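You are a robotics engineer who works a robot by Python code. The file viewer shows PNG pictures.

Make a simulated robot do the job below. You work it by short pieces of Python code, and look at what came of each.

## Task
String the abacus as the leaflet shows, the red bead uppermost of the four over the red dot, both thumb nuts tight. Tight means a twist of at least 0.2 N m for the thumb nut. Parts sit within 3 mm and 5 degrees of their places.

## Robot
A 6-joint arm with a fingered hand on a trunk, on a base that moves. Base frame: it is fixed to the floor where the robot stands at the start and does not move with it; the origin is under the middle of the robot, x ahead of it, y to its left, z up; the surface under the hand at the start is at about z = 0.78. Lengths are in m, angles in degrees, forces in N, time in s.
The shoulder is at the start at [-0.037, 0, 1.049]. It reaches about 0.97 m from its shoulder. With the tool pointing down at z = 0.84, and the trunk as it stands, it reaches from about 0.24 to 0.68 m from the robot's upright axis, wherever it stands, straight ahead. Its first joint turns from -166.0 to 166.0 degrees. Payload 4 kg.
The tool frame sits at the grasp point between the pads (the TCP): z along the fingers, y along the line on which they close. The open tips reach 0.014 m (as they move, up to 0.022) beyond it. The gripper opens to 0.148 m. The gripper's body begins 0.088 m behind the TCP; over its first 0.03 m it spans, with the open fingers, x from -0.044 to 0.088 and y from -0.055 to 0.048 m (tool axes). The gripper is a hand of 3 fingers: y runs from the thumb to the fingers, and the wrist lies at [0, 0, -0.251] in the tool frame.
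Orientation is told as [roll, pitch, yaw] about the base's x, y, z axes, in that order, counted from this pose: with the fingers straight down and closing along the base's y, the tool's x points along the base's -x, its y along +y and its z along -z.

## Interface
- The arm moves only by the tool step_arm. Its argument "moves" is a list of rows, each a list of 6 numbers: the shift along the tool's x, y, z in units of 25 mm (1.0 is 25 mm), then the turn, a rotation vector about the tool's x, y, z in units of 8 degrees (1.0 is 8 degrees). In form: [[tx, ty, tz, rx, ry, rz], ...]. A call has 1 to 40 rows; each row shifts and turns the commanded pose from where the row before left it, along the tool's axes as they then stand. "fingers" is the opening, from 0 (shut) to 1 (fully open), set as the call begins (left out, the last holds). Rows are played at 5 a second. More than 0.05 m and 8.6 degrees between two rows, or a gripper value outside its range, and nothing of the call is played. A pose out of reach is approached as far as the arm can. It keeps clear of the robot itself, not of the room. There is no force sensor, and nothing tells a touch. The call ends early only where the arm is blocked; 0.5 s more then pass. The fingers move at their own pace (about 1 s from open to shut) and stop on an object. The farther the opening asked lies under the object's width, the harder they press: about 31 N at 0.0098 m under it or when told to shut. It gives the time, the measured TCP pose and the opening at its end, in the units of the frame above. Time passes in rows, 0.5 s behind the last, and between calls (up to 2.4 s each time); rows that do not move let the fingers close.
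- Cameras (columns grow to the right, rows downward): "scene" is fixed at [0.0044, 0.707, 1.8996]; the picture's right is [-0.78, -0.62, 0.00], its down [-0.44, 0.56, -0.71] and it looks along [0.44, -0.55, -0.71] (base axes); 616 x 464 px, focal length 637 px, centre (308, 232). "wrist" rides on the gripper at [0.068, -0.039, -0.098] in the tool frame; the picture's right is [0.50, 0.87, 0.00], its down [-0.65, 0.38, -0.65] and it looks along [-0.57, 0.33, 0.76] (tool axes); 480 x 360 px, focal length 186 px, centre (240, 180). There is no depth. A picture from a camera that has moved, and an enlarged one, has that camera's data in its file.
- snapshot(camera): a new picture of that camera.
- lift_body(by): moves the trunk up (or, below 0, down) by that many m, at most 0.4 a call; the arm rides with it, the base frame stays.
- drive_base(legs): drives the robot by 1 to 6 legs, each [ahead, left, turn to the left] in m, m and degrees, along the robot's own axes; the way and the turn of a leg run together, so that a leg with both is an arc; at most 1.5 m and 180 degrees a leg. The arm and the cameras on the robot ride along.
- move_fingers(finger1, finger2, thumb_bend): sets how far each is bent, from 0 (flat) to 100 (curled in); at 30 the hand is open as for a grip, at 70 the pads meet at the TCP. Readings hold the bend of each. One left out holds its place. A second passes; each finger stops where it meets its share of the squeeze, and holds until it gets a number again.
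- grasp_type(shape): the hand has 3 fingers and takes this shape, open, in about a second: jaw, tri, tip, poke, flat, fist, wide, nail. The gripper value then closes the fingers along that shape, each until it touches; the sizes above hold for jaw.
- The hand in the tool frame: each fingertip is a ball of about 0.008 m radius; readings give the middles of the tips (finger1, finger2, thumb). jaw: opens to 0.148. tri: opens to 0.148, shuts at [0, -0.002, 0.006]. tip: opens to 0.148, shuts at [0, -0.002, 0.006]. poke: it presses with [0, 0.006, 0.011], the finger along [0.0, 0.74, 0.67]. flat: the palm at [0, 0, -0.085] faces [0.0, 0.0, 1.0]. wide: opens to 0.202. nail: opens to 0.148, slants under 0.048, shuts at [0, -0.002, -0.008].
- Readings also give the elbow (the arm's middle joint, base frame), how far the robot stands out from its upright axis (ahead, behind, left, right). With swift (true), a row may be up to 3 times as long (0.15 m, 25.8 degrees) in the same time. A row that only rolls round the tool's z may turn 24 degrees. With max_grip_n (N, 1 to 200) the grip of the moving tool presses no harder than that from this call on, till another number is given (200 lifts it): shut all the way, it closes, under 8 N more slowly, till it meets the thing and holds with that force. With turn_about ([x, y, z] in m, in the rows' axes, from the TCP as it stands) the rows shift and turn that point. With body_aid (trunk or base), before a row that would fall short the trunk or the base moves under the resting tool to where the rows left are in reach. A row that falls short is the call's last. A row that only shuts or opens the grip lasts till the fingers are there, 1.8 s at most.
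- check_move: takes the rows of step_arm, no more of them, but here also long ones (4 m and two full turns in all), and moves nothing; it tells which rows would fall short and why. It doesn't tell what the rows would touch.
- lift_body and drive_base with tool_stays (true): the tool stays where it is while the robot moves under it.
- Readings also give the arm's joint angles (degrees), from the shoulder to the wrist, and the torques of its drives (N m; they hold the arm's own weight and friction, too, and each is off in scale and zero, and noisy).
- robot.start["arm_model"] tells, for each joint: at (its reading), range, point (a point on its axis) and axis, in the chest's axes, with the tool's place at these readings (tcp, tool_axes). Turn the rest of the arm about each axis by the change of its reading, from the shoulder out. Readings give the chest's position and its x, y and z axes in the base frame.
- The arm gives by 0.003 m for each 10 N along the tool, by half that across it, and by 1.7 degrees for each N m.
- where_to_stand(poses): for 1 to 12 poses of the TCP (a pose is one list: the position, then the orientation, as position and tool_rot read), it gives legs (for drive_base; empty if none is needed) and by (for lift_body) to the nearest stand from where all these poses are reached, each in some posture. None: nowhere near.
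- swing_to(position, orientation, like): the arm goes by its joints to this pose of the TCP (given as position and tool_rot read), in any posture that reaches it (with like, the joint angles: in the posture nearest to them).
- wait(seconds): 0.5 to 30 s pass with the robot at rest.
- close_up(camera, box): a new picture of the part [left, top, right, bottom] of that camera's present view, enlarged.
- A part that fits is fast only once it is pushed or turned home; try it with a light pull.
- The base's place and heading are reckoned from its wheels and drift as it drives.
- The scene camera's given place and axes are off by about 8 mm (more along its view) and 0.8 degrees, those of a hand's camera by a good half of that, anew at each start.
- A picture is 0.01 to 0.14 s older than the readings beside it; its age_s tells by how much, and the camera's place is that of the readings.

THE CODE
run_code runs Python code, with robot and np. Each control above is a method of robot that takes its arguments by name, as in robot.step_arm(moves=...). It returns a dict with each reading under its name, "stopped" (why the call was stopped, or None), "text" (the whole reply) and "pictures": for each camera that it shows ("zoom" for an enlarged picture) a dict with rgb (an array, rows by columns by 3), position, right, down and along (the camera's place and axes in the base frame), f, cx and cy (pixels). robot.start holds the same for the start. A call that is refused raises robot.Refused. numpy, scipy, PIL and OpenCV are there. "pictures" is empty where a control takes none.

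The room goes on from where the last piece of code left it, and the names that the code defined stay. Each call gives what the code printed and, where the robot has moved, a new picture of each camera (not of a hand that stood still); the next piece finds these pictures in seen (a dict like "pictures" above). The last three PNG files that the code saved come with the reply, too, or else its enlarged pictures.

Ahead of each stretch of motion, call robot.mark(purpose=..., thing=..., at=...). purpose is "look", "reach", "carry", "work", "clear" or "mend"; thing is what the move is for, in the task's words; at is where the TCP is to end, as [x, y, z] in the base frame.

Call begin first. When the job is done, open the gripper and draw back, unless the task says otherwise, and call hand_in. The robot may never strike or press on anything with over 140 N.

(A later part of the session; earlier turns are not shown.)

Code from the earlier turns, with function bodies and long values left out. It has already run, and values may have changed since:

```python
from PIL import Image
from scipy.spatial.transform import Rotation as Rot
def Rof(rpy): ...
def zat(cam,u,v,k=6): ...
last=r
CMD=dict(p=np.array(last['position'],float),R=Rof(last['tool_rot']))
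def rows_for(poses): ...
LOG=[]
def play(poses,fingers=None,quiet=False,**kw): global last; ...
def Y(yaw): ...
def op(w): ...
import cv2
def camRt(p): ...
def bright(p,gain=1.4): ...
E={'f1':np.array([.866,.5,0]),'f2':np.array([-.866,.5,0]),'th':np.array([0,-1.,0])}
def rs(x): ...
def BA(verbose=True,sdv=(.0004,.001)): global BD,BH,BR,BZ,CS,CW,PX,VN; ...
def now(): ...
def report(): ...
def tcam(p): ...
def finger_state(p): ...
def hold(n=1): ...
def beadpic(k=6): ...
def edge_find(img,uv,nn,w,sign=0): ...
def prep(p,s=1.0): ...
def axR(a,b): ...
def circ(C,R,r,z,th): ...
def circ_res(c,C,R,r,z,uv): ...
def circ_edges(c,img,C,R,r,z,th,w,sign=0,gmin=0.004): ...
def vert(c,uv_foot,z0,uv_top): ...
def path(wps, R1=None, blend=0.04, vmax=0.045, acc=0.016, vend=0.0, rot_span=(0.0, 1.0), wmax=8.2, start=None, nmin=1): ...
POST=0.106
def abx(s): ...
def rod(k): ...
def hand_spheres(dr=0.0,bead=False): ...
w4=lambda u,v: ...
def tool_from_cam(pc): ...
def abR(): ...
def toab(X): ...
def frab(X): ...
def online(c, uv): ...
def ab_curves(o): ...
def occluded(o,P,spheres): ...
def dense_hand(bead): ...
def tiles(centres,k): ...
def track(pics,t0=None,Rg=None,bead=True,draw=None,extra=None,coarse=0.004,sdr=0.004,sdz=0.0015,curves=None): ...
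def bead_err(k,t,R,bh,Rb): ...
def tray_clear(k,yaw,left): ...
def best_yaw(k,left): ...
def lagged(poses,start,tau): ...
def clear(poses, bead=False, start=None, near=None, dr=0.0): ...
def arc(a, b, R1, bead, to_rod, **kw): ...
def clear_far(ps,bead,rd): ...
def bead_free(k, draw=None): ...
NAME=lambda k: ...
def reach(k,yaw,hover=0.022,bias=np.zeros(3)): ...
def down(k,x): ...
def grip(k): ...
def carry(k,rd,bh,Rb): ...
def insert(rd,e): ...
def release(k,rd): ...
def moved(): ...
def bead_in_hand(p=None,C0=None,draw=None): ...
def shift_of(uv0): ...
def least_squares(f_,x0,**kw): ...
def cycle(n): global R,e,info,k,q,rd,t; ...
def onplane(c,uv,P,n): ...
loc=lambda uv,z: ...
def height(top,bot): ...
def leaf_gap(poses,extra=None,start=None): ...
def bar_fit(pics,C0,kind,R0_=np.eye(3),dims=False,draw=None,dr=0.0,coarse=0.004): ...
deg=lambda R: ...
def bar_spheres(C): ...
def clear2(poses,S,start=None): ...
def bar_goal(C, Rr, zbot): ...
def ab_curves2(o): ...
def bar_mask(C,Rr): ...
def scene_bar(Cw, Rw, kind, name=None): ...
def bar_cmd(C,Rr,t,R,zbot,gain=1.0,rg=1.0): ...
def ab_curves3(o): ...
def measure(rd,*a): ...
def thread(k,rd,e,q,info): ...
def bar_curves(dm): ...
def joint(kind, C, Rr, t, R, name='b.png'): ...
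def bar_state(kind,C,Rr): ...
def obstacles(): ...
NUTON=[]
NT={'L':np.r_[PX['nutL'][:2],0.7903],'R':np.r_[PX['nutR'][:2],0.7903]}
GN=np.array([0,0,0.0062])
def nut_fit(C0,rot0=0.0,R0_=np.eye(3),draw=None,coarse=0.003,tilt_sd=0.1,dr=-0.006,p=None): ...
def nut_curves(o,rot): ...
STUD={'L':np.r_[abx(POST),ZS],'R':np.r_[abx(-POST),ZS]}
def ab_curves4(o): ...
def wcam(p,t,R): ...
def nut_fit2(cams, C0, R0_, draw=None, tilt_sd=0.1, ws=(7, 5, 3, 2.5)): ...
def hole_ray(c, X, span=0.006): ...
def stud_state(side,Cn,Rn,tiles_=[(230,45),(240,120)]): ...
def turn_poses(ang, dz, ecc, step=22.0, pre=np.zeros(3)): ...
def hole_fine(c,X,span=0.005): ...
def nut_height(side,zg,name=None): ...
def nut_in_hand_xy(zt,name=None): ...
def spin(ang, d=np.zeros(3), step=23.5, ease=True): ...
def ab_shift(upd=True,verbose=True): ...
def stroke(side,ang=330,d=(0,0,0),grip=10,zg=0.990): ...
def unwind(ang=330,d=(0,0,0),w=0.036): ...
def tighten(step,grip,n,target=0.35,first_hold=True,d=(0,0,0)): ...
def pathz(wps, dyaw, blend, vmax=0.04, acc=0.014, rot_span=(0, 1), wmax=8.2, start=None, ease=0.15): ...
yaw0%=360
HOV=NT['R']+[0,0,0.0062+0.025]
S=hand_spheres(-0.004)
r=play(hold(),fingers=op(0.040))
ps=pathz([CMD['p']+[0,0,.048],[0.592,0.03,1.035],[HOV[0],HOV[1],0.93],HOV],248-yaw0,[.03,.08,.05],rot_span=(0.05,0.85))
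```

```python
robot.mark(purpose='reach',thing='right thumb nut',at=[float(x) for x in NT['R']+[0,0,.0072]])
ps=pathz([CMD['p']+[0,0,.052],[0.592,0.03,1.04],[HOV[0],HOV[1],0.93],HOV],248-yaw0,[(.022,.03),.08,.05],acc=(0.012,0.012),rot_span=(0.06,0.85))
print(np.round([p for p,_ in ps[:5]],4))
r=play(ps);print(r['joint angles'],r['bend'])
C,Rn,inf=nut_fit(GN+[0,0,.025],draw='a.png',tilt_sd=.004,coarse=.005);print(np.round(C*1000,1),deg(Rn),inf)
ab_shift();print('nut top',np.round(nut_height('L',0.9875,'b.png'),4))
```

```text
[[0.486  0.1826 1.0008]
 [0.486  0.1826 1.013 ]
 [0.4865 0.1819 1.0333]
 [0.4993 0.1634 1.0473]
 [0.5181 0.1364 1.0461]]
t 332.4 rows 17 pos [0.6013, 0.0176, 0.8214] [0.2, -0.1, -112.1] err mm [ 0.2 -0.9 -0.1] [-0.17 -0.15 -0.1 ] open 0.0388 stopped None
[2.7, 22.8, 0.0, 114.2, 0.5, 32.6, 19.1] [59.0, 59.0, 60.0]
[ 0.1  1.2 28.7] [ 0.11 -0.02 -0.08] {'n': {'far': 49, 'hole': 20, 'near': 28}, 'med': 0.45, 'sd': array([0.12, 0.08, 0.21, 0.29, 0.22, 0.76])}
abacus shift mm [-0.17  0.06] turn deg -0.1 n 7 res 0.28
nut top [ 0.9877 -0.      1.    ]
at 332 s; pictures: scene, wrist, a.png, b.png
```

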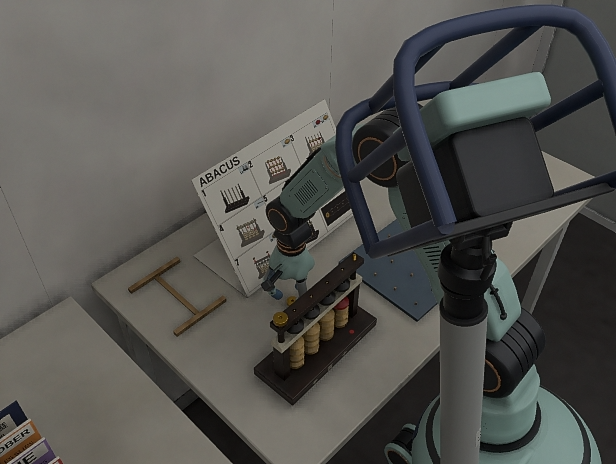

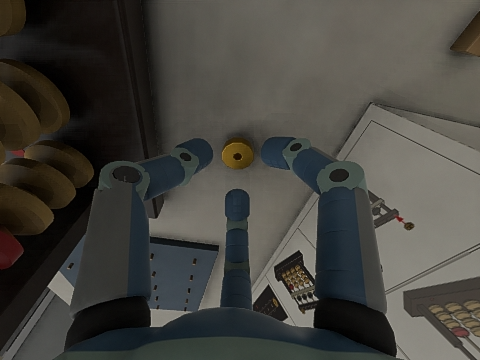

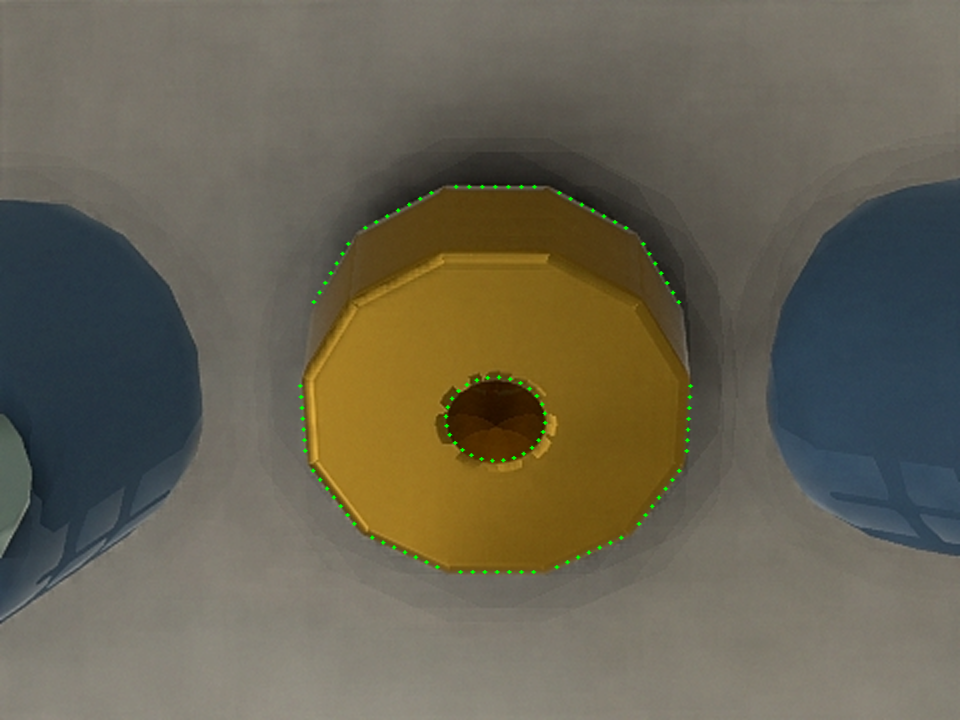

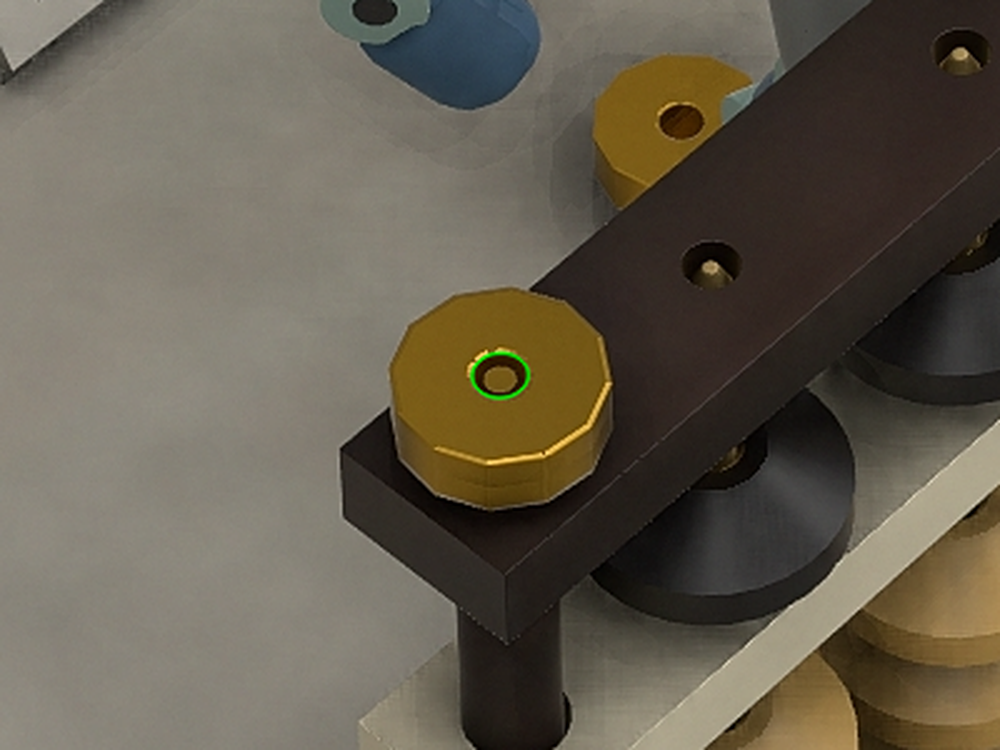

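```python
for kk in range(3):
    C,Rn,inf=nut_fit(GN+[0,0,.0235+.001*kk],tilt_sd=.004,coarse=.003);print(np.round(C*1000,1),inf['med'])
try:
    t,R,info=track(tiles([(110,60),(110,160),(60,240),(150,240)],4),bead=False,curves=ab_curves4,sdr=0.003,draw='a.png',coarse=0.002)
    print(np.round((t-CMD['p'])*1000,1),deg(R@CMD['R'].T),info,'nut in tool',np.round(R.T@(NT['R']-t)*1000,1))
except Exception as e: print(e)
c=tcam(zat('wrist',237,155,6));o,d,q=hole_fine(c,C,.003);print(q,[np.round((o+d*(z+.0004-o[2])/d[2])*1000,1) for z in(.029,.030,.031,.032)])
print(np.round(CMD['R'].T@(NT['R']-np.array(last['position']))*1000,1))
```

```text
[ 0.1  1.2 28.6] 0.43
[ 0.1  1.2 28.6] 0.46
[ 0.1  1.2 28.6] 0.5
[ 0.4  3.7 -0.2] [ 0.   -0.01 -0.  ] {'n': {'base': 1, 'end': 2}, 'med': 0.21, 'sd': array([1.11, 1.18, 0.74])} nut in tool [-3.6  1.1 31. ]
1.0 [array([-0.3,  1.5, 29.4]), array([-0.9,  1.8, 30.4]), array([-1.5,  2.1, 31.4]), array([-2.1,  2.4, 32.4])]
[ 0.7 -0.5 31.1]
at 332 s; pictures: a.png
```

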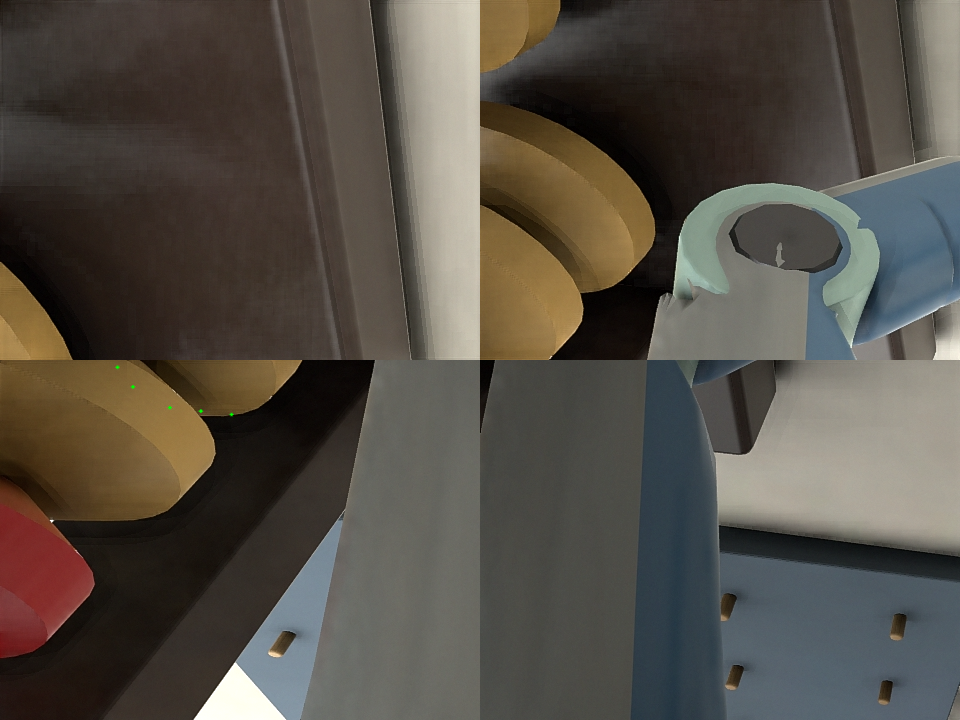

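```python
tg=CMD['p']+CMD['R']@np.array([-0.0005,0.0016,0.0235])
robot.mark(purpose='reach',thing='right thumb nut',at=[float(x) for x in tg])
r=play(path([tg],acc=0.006,vmax=.012))
C,Rn,inf=nut_fit(GN,draw='a.png',tilt_sd=.004,coarse=.003);print(np.round(C*1000,1),deg(Rn),inf)
```

```text
t 333.5 rows 4 pos [0.6018, 0.017, 0.797] [0.2, -0.1, -112.1] err mm [-0.6 -0.4 -1. ] [-0.17 -0.15 -0.1 ] open 0.0388 stopped None
[ 1.5 -1.1  5.7] [-0.17 -0.02  0.18] {'n': {'far': 35, 'hole': 18, 'near': 34}, 'med': 0.54, 'sd': array([0.13, 0.07, 0.19, 0.36, 0.22, 0.85])}
at 334 s; pictures: scene, wrist, a.png
```

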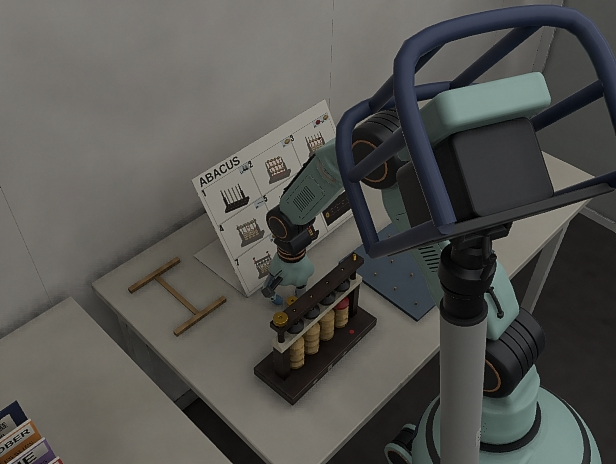

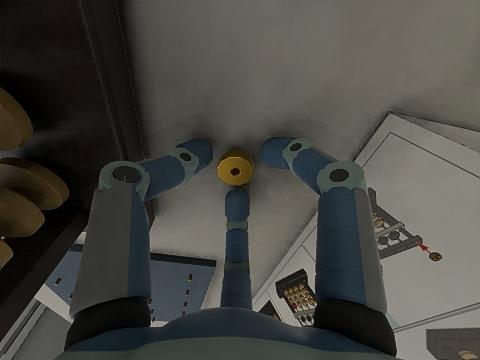

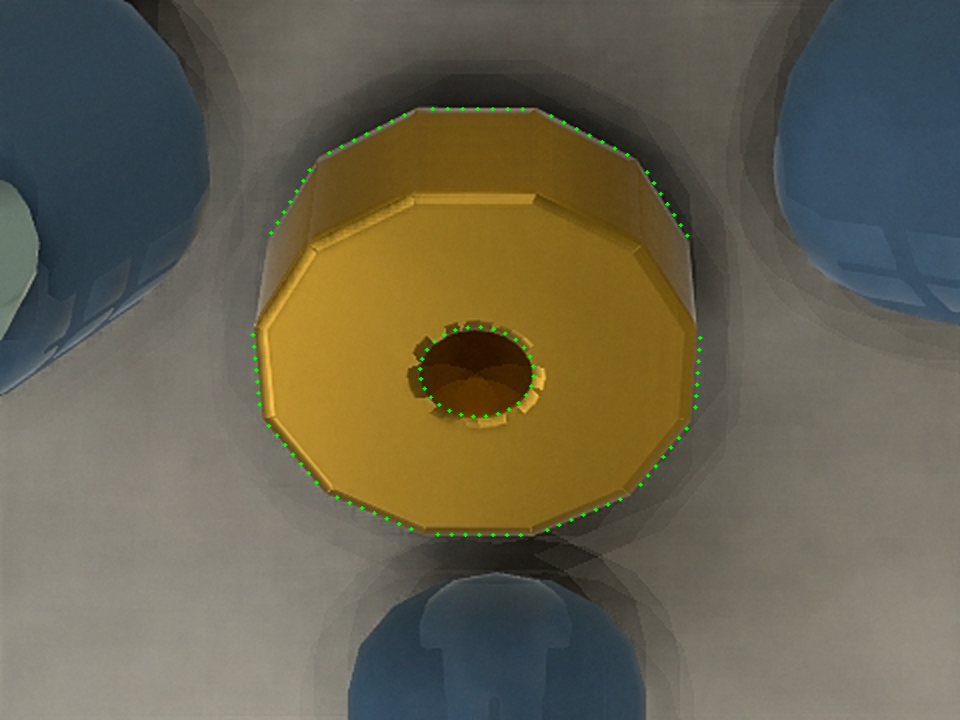

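```python
r=play(hold(),fingers=0,max_grip_n=10);print(r['bend'],r['fingertips'])
C,Rn,inf=nut_fit(GN,draw='a.png',tilt_sd=.004,coarse=.003);print(np.round(C*1000,1),deg(Rn),inf)
C2,Rn2,inf=nut_fit(GN,tilt_sd=.1,coarse=.003);print(np.round(C2*1000,1),deg(Rn2),inf)
print(nut_in_hand_xy(0.0065))
print(STUD)
```

```text
t 335.0 rows 1 pos [0.6018, 0.017, 0.7969] [0.2, -0.1, -112.1] err mm [-0.6 -0.4 -1.1] [-0.17 -0.15 -0.1 ] open 0.0194 stopped None
[64.0, 64.0, 66.0] [[0.0159, 0.009, 0.0062], [-0.0165, 0.01, 0.0052], [-0.0001, -0.0155, 0.006]]
[1.3 2.6 4.5] [-0.03  0.   -1.03] {'n': {'far': 20, 'hole': 28, 'near': 16}, 'med': 0.68, 'sd': array([0.19, 0.11, 0.28, 0.23, 0.22, 1.41])}
[1.5 2.5 4.2] [ 0.07  0.56 -1.41] {'n': {'far': 17, 'hole': 28, 'near': 16}, 'med': 0.61, 'sd': array([0.22, 0.12, 0.35, 1.03, 0.85, 1.36])}
(array([-0.0002,  0.0035,  0.0069]), 1.0)
{'L': array([0.4864, 0.1837, 0.9865]), 'R': array([ 0.4768, -0.0281,  0.9865])}
at 335 s; pictures: scene, wrist, a.png
```

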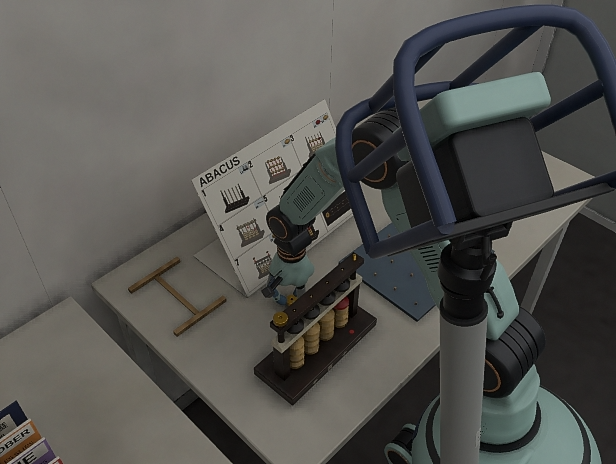

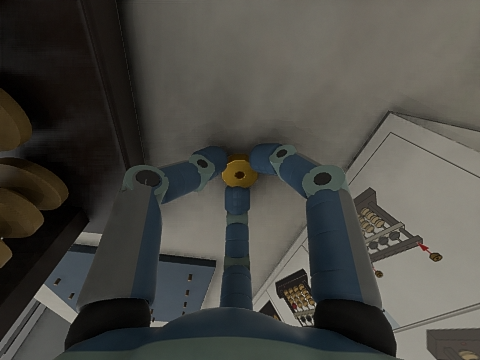

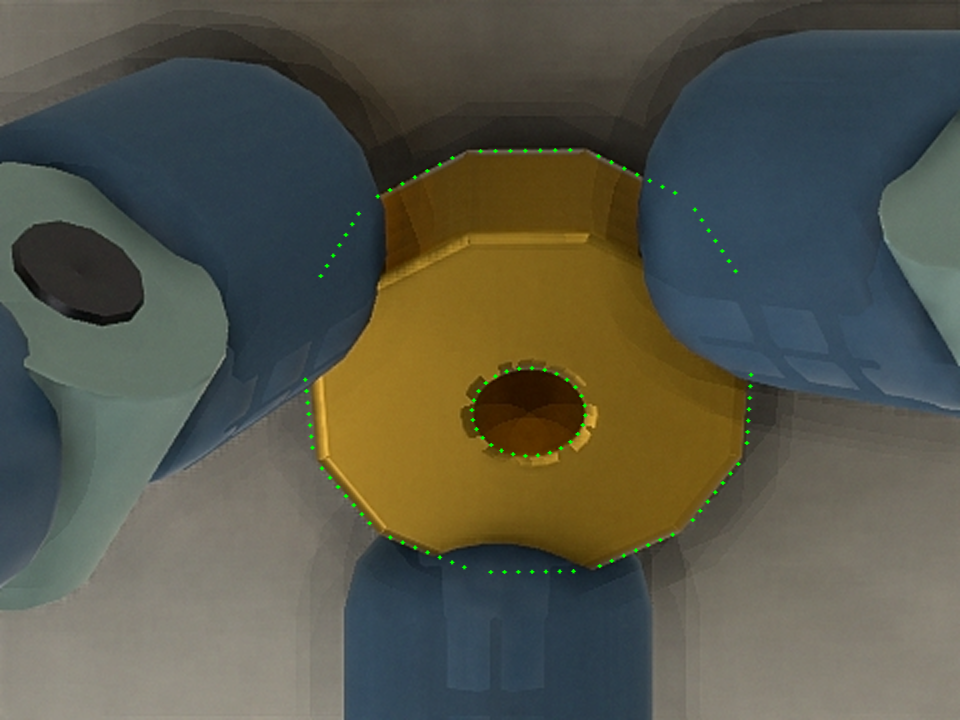

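```python
Cn=np.array([-0.0002,0.003,0.0065]);R1=Y(40)
tg=STUD['R']+[0,0,.013+.006]-R1@Cn+[0,0,.0015]
robot.mark(purpose='carry',thing='right thumb nut',at=[float(x) for x in tg-[0,0,.0135]])
p0=CMD['p'].copy()
ps=pathz([[p0[0],p0[1],0.94],[0.575,0.008,1.045],tg+[0,0,.03],tg],400-248,[.05,.08,(.03,.02)],acc=(0.012,0.008),rot_span=(0.10,0.93))
print(len(ps),clear2(ps[:-4],hand_spheres(-0.009)),leaf_gap(ps));print(np.round([p for p,_ in ps[:3]+ps[-8:]],4))
print(robot.check_move(moves=rows_for(ps))['text'])
r=play(ps);print(r['joint angles'],r['bend'],r['fingertips'])
print(nut_in_hand_xy(0.0065))
c=zat('scene',353,250,6);Image.fromarray(bright(c,1.5)).save('a.png')
```

```text
30 (0.0208, 'base', 0, array([0.602, 0.017, 0.798])) (0.0392, 2, array([0.602, 0.017, 0.798]))
[[ 0.6024  0.0174  0.7992]
 [ 0.6024  0.0174  0.8026]
 [ 0.6024  0.0174  0.8084]
 [ 0.4943 -0.0242  1.0425]
 [ 0.4857 -0.0277  1.0387]
 [ 0.4805 -0.0298  1.0325]
 [ 0.4787 -0.0305  1.0259]
 [ 0.4786 -0.0305  1.0205]
 [ 0.4786 -0.0305  1.0166]
 [ 0.4786 -0.0305  1.0143]
 [ 0.4786 -0.0305  1.0135]]
every row is in reach
fingertips at the last pose, as now bent (base frame): [[0.46, -0.035, 1.006], [0.485, -0.013, 1.007], [0.489, -0.043, 1.006]]
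t 341.4 rows 30 pos [0.4766, -0.0311, 1.0129] [-0.1, -0.2, 40.0] err mm [-2.  -0.6 -0.6] [ 0.05 -0.22 -0.  ] open 0.0198 stopped None
[13.9, -11.2, 0.0, 124.9, 3.0, 56.2, -145.2] [64.0, 64.0, 65.0] [[0.0159, 0.0108, 0.0065], [-0.0167, 0.01, 0.0059], [-0.0001, -0.0155, 0.006]]
(array([-0.0005,  0.0039,  0.0069]), 0.7)
at 341 s; pictures: scene, wrist, a.png
```

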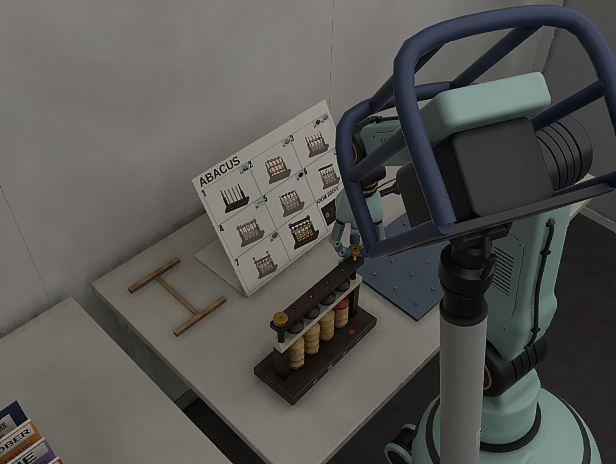

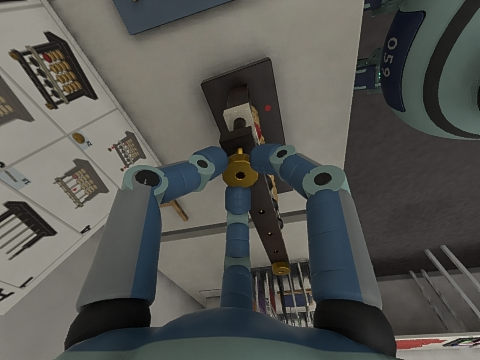

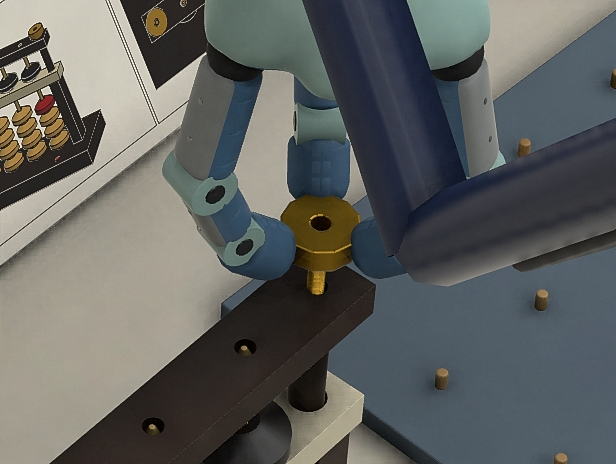

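```python
Cn=np.array([-0.0005,0.0039,0.0065])
t,R,Cw,Rw=stud_state('R',Cn,np.eye(3),[(236,100),(262,225)])
c=zat('wrist',240,158,6);Image.fromarray(cv2.resize(bright(c,1.6),None,fx=2,fy=2,interpolation=cv2.INTER_CUBIC)).save('c.png')
```

```text
tool-cmd [-0.2 -1.  -0.6] [ 0.12 -0.    0.11] {'n': {'base': 31, 'end': 6, 'tip2': 14, 'tip3': 14}, 'med': 0.24, 'sd': array([0.24, 0.55, 0.37])}
ray gap 0.15 fit 0.82 [0.37 0.42] nut in hand [-1.   4.3  7.5] [0.23 0.29 0.88] | top-stud [-0.39  0.56 18.9 ] bottom-stud [-0.4   0.51  5.9 ] tilt [-0.2  0.1]
at 341 s; pictures: a.png, b.png, c.png
```

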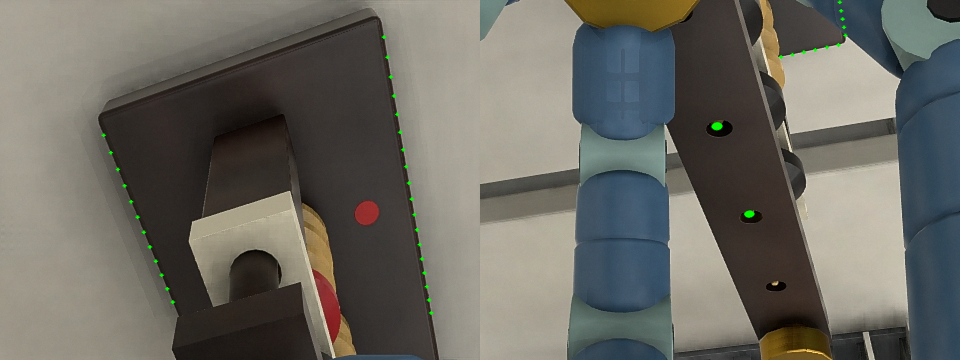

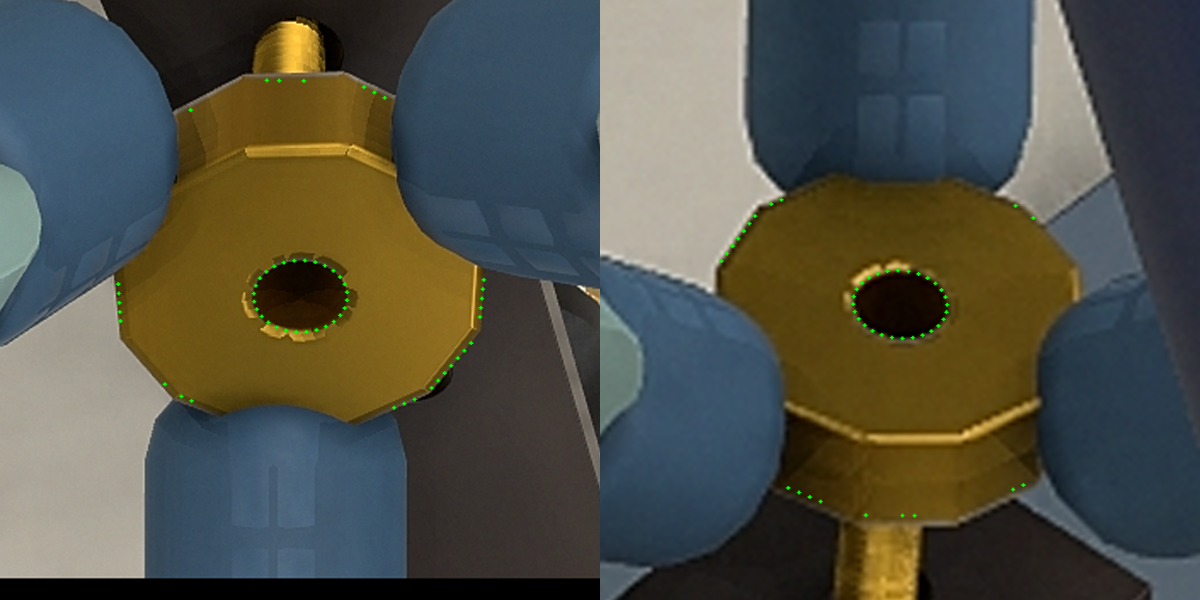

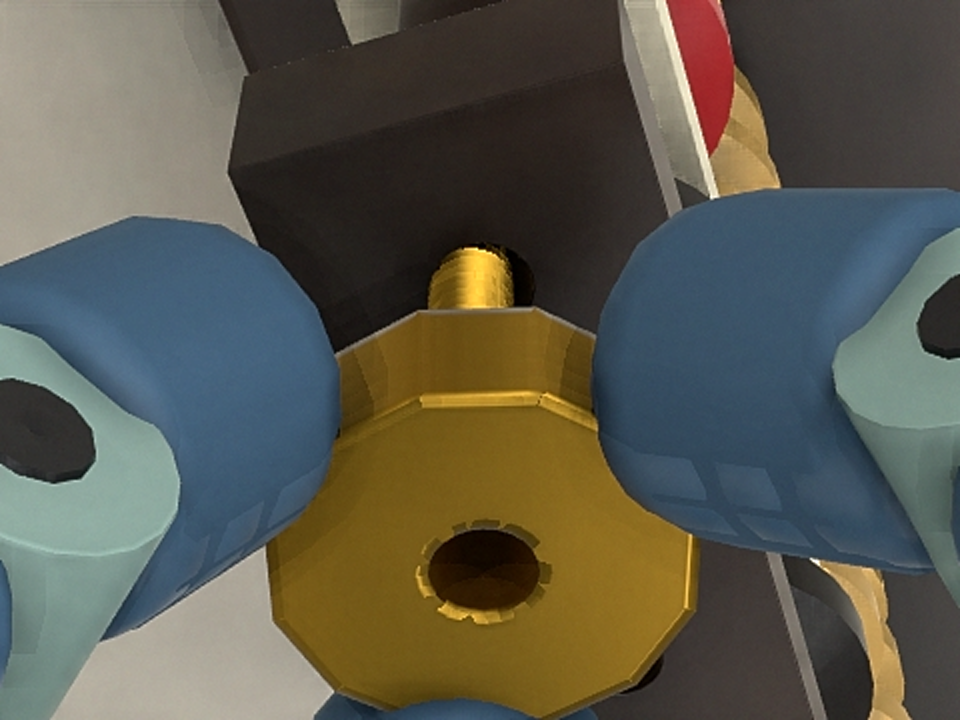

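```python
r=play(path([CMD['p']+[0.0006,-0.0005,-0.003],CMD['p']+[0.0006,-0.0005,-0.009]],acc=0.002,vmax=.003,blend=.002))
print(r['bend'],r['fingertips'])
t,R,Cw,Rw=stud_state('R',np.array([-0.0008,0.0041,0.007]),np.eye(3),[(236,100),(262,225)]);ab_shift()
```

```text
t 342.6 rows 5 pos [0.4776, -0.0334, 1.0028] [-0.1, -0.2, 40.0] err mm [-1.6 -2.4 -1.7] [ 0.05 -0.22 -0.  ] open 0.0198 stopped None
[64.0, 64.0, 65.0] [[0.0159, 0.0108, 0.0065], [-0.0167, 0.01, 0.0059], [-0.0001, -0.0155, 0.006]]
tool-cmd [-0.1 -2.  -0.1] [ 0.16 -0.02  0.07] {'n': {'base': 33, 'end': 6, 'tip3': 14}, 'med': 0.11, 'sd': array([0.22, 0.55, 0.35])}
ray gap 0.07 fit 0.73 [0.41 0.42] nut in hand [-1.4  4.4  7.8] [ 0.09 -0.8  -4.98] | top-stud [ 0.54 -0.58 10.09] bottom-stud [ 0.69 -0.44 -2.91] tilt [ 0.6 -0.7]
abacus shift mm [-0.17  0.05] turn deg -0.1 n 7 res 0.27
at 343 s; pictures: scene, wrist, a.png, b.png
```

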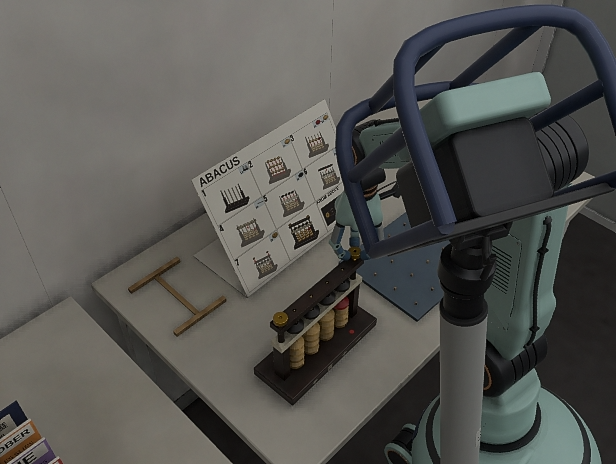

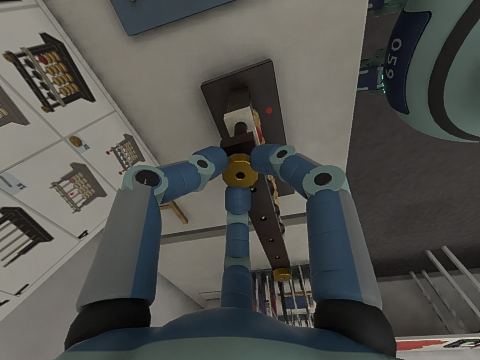

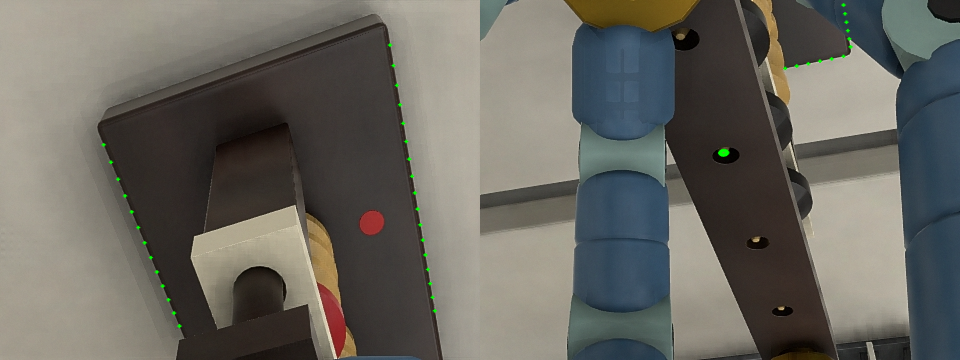

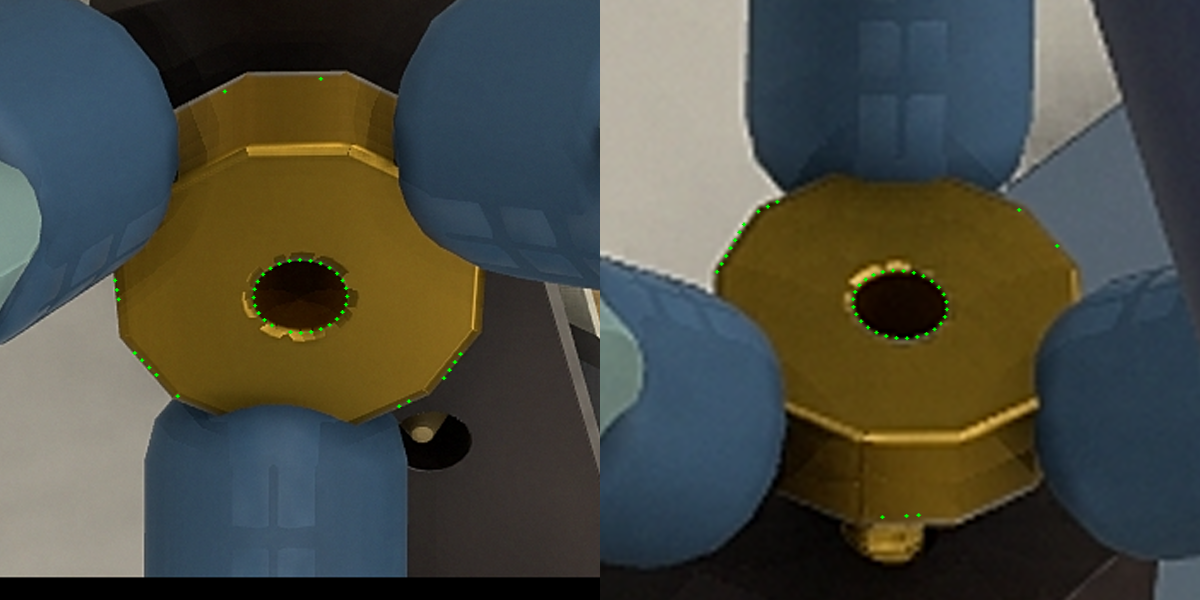

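```python
ps=path([CMD['p']+[-0.0003,0.0006,-0.0055]],acc=0.002,vmax=.003)
r=play(ps);print(r['bend'],r['fingertips']);print('nut top',np.round(nut_height('R',0.992,'b.png'),4));ab_shift()
print(nut_in_hand_xy(0.0072,'a.png'))
```

```text
t 343.9 rows 4 pos [0.4781, -0.0309, 0.999] [-0.1, -0.2, 40.0] err mm [-0.8 -0.5 -0. ] [ 0.05 -0.22 -0.  ] open 0.0199 stopped None
[64.0, 64.0, 65.0] [[0.0161, 0.0089, 0.0059], [-0.0167, 0.01, 0.0059], [-0.0001, -0.0155, 0.006]]
nut top [ 0.9921 -0.0001  0.9   ]
abacus shift mm [-0.17  0.06] turn deg -0.1 n 7 res 0.27
(array([-0.0011,  0.004 ,  0.0076]), 0.8166666666666667)
at 344 s; pictures: scene, wrist, b.png, a.png
```

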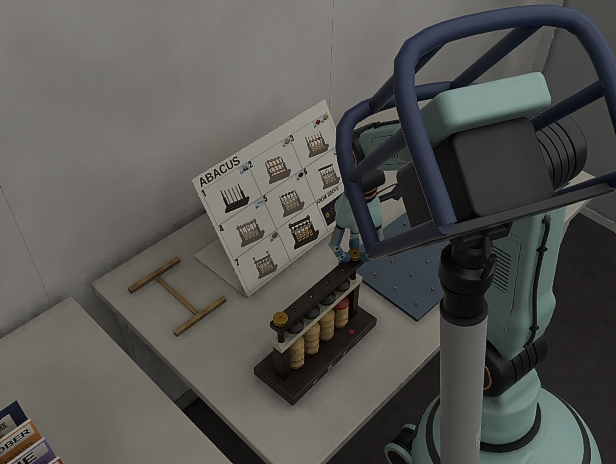

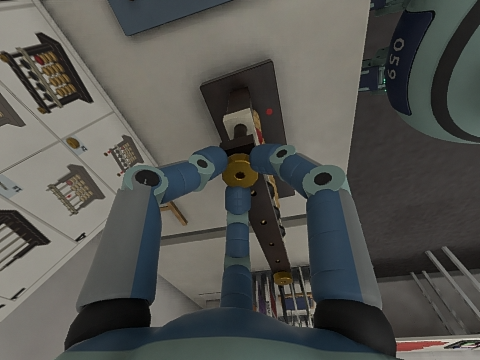

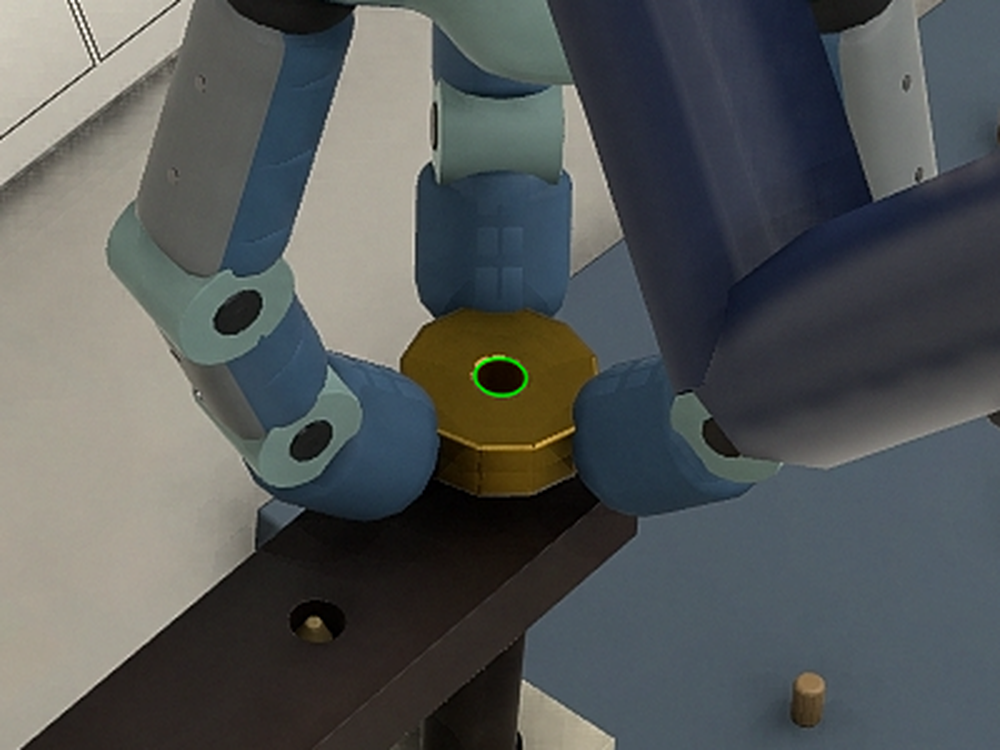

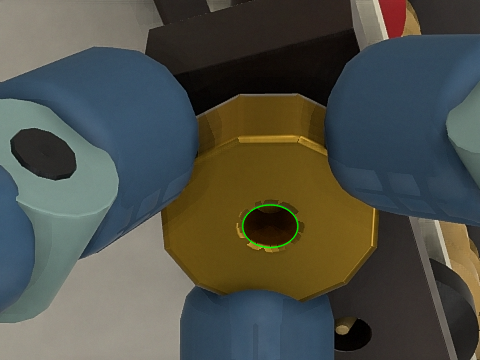

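```python
ecc=np.array([-0.0011,0.0041,0.0])
ps=turn_poses(310,-0.0012,ecc,step=21.0,pre=np.array([0,0,-0.0003]))
robot.mark(purpose='work',thing='right thumb nut',at=[float(x) for x in ps[-1][0]])
try:
    r=play(ps)
    print(r['joint angles'],r['joint torques'],r['bend']);ab_shift()
    print('nut top',np.round(nut_height('R',0.991,'b.png'),4))
    print(nut_in_hand_xy(0.0072,'a.png'))
except robot.Refused as e: print('refused',e)
```

```text
t 347.4 rows 15 pos [0.4794, -0.029, 0.9962] [0.3, 0.1, 90.0] err mm [-1.8 -1.3 -1.3] [-0.1  0.3 -0. ] open 0.019 stopped None
[13.1, -9.4, 0.0, 125.8, 2.7, 53.7, 165.5] [-1.41, -7.22, -0.42, -5.2, 0.77, -0.22, 0.07] [64.0, 64.0, 66.0]
abacus shift mm [-0.17  0.07] turn deg -0.1 n 7 res 0.28
nut top [0.988  0.0011 0.1333]
(array([-0.0016,  0.0056,  0.0076]), 0.7666666666666667)
at 347 s; pictures: scene, wrist, b.png, a.png
```

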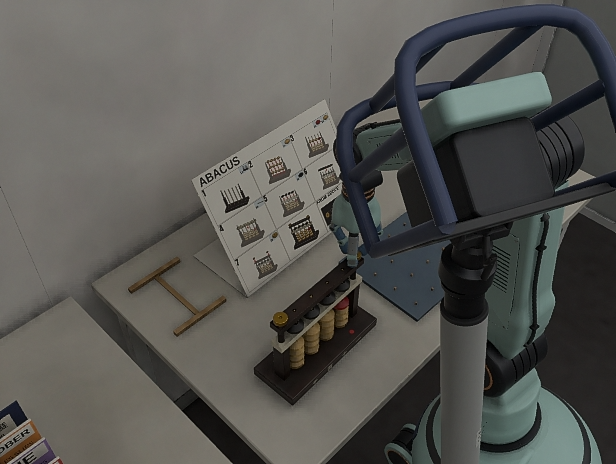

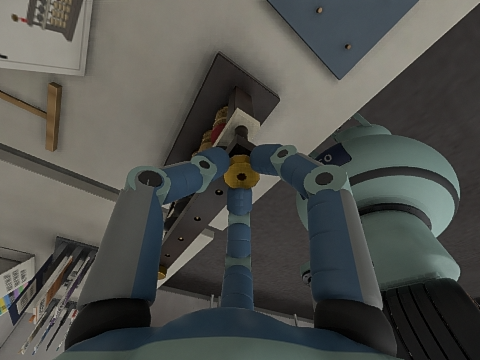

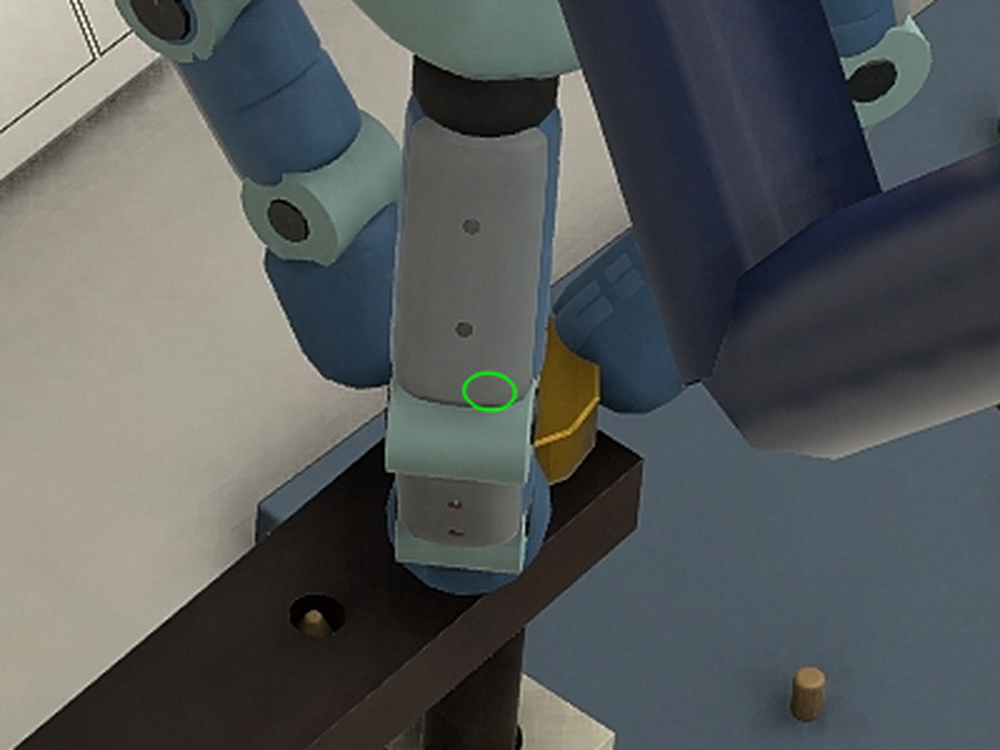

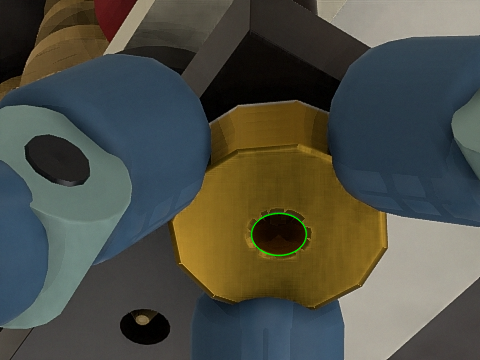

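```python
tg=np.array([0.4765,-0.0276,CMD['p'][2]-0.002]);p0=CMD['p'].copy();R0=CMD['R'].copy()
angs=np.r_[0,3,11,np.linspace(11,322,15)[1:],330];fs=np.r_[0,.55,1,np.ones(15)]
ps=[(p0+(tg-p0)*f,Rot.from_euler('z',a,degrees=True).as_matrix()@R0) for a,f in zip(angs,fs)]
robot.mark(purpose='work',thing='right thumb nut',at=[float(x) for x in tg])
r=play(ps,fingers=op(0.040));print(r['joint angles'],r['joint torques'],r['bend']);ab_shift()
C,Rn,inf=nut_fit(np.array([0,0,0.005]),draw='a.png',tilt_sd=.004);print(np.round(C*1000,1),deg(Rn),inf)
print('nut top',np.round(nut_height('R',0.991,'b.png'),4))
```

```text
t 352.0 rows 18 pos [0.4763, -0.0269, 0.9939] [-0.1, 0.0, 60.2] err mm [-0.2  0.7 -1.6] [-0.11 -0.03 90.2 ] open 0.0405 stopped None
[13.3, -9.9, 0.0, 127.0, 2.9, 52.8, -164.9] [0.11, -7.98, -0.38, -5.87, 0.06, -0.12, 0.05] [59.0, 59.0, 59.0]
abacus shift mm [-0.17  0.06] turn deg -0.1 n 7 res 0.28
[ 1.5 -0.1  1.4] [-0.06 -2.65 -5.62] {'n': {'far': 33, 'hole': 18, 'near': 35}, 'med': 0.36, 'sd': array([0.1 , 0.06, 0.18, 0.24, 0.43, 0.63])}
nut top [ 0.9913 -0.0001  0.8833]
at 352 s; pictures: scene, wrist, a.png, b.png
```

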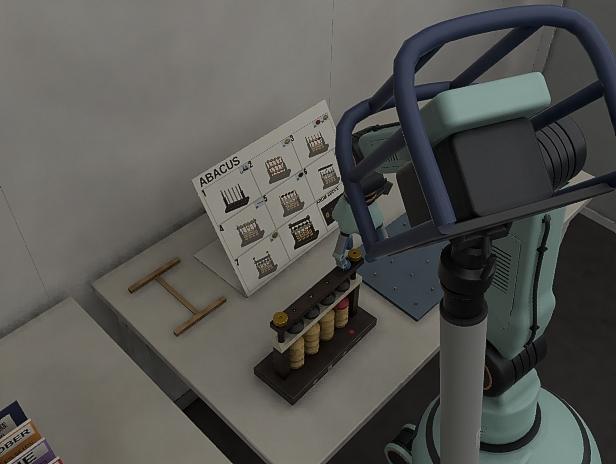

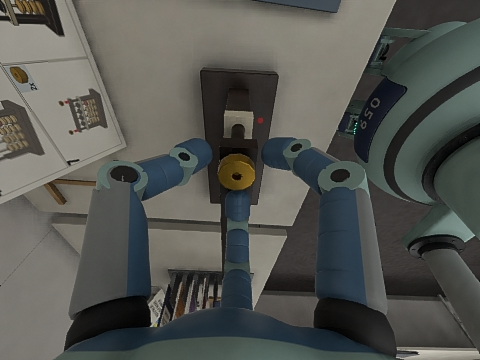

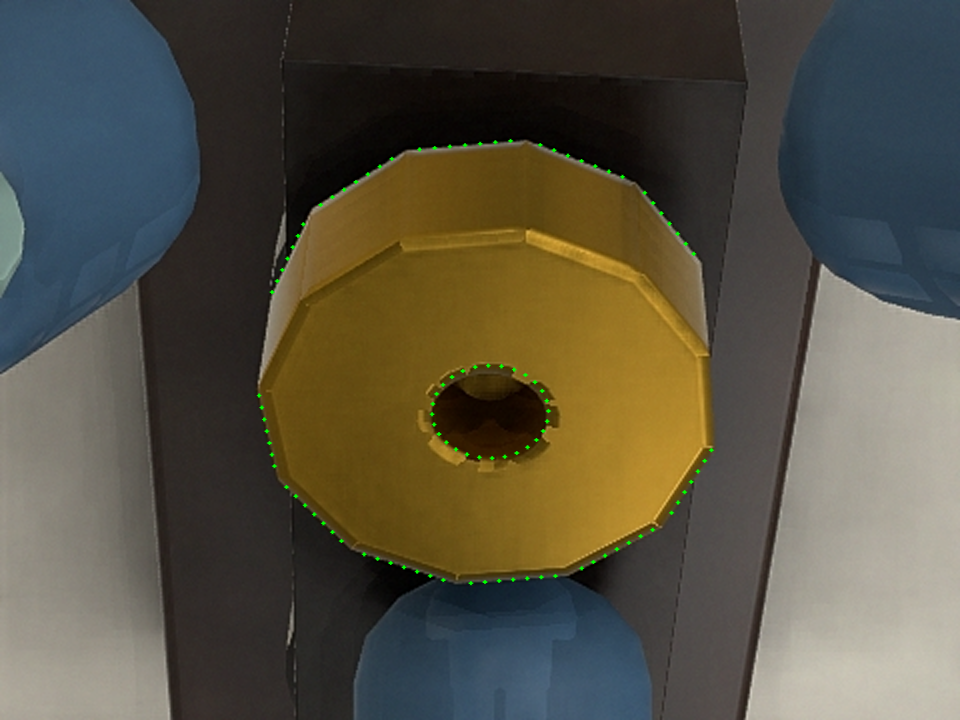

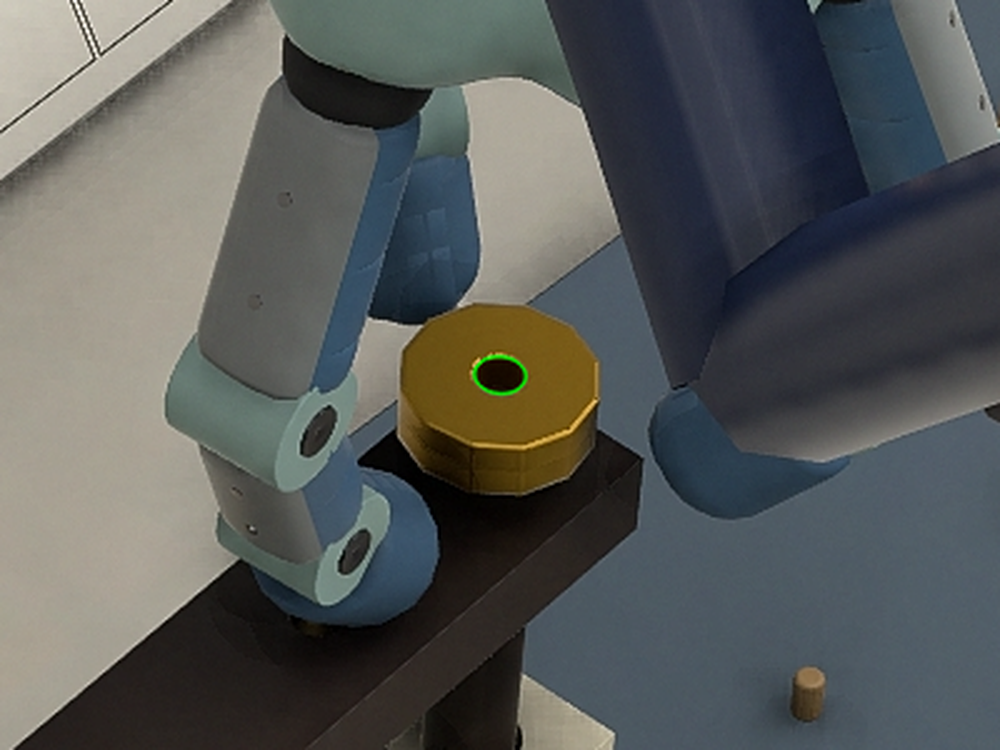

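```python
R0=np.diag([-1.,1.,-1.])
print(deg(Rof(last['tool_rot'])@CMD['R'].T))
assert np.abs(deg(Rof(last['tool_rot'])@CMD['R'].T)).max()<1
def stroke2(ang=330,pre=(0,0,0),d=(0,0,0),grip=10):
    pA=CMD['p']+np.array(pre,float)
    ps=[(pA,CMD['R'].copy())]*(1 if not np.any(pre) else 2)+[(q+np.array(pre,float),Q) for q,Q in spin(ang,np.array(d,float))]
    r=play(ps,fingers=0,max_grip_n=grip)
    print(r['joint angles'],r['joint torques'],r['bend']);ab_shift()
    C,Rn,inf=nut_fit(np.array([0,0,0.004]),draw='c.png',tilt_sd=.004);print(np.round(C*1000,1),deg(Rn),inf)
    return r
def unwind2(ang=330,d=(0,0,0),zg=0.99):
    r=unwind(ang,d,0.038);print('nut top',np.round(nut_height('R',zg,'b.png'),4));return r
r=stroke2(330,pre=(-0.0003,-0.0003,0.0013),d=(0,0,-0.0003))
```

```text
[-0.05 -0.09  0.2 ]
t 356.0 rows 18 pos [0.4746, -0.0296, 0.9928] [-0.3, 0.0, 90.0] err mm [-1.6 -1.7 -3.7] [-0.  -0.3  0. ] open 0.0216 stopped None
[13.5, -10.1, 0.0, 127.2, 3.1, 52.8, 165.1] [-1.59, -9.25, -0.31, -5.66, 0.29, 0.36, -0.02] [65.0, 65.0, 64.0]
abacus shift mm [-0.18  0.06] turn deg -0.1 n 7 res 0.25
[ 0.5 -0.4  3.3] [ -2.99  -0.02 -15.54] {'n': {'far': 22, 'hole': 11, 'near': 17}, 'med': 0.28, 'sd': array([0.13, 0.09, 0.2 , 0.91, 0.22, 0.91])}
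at 356 s; pictures: scene, wrist, c.png
```

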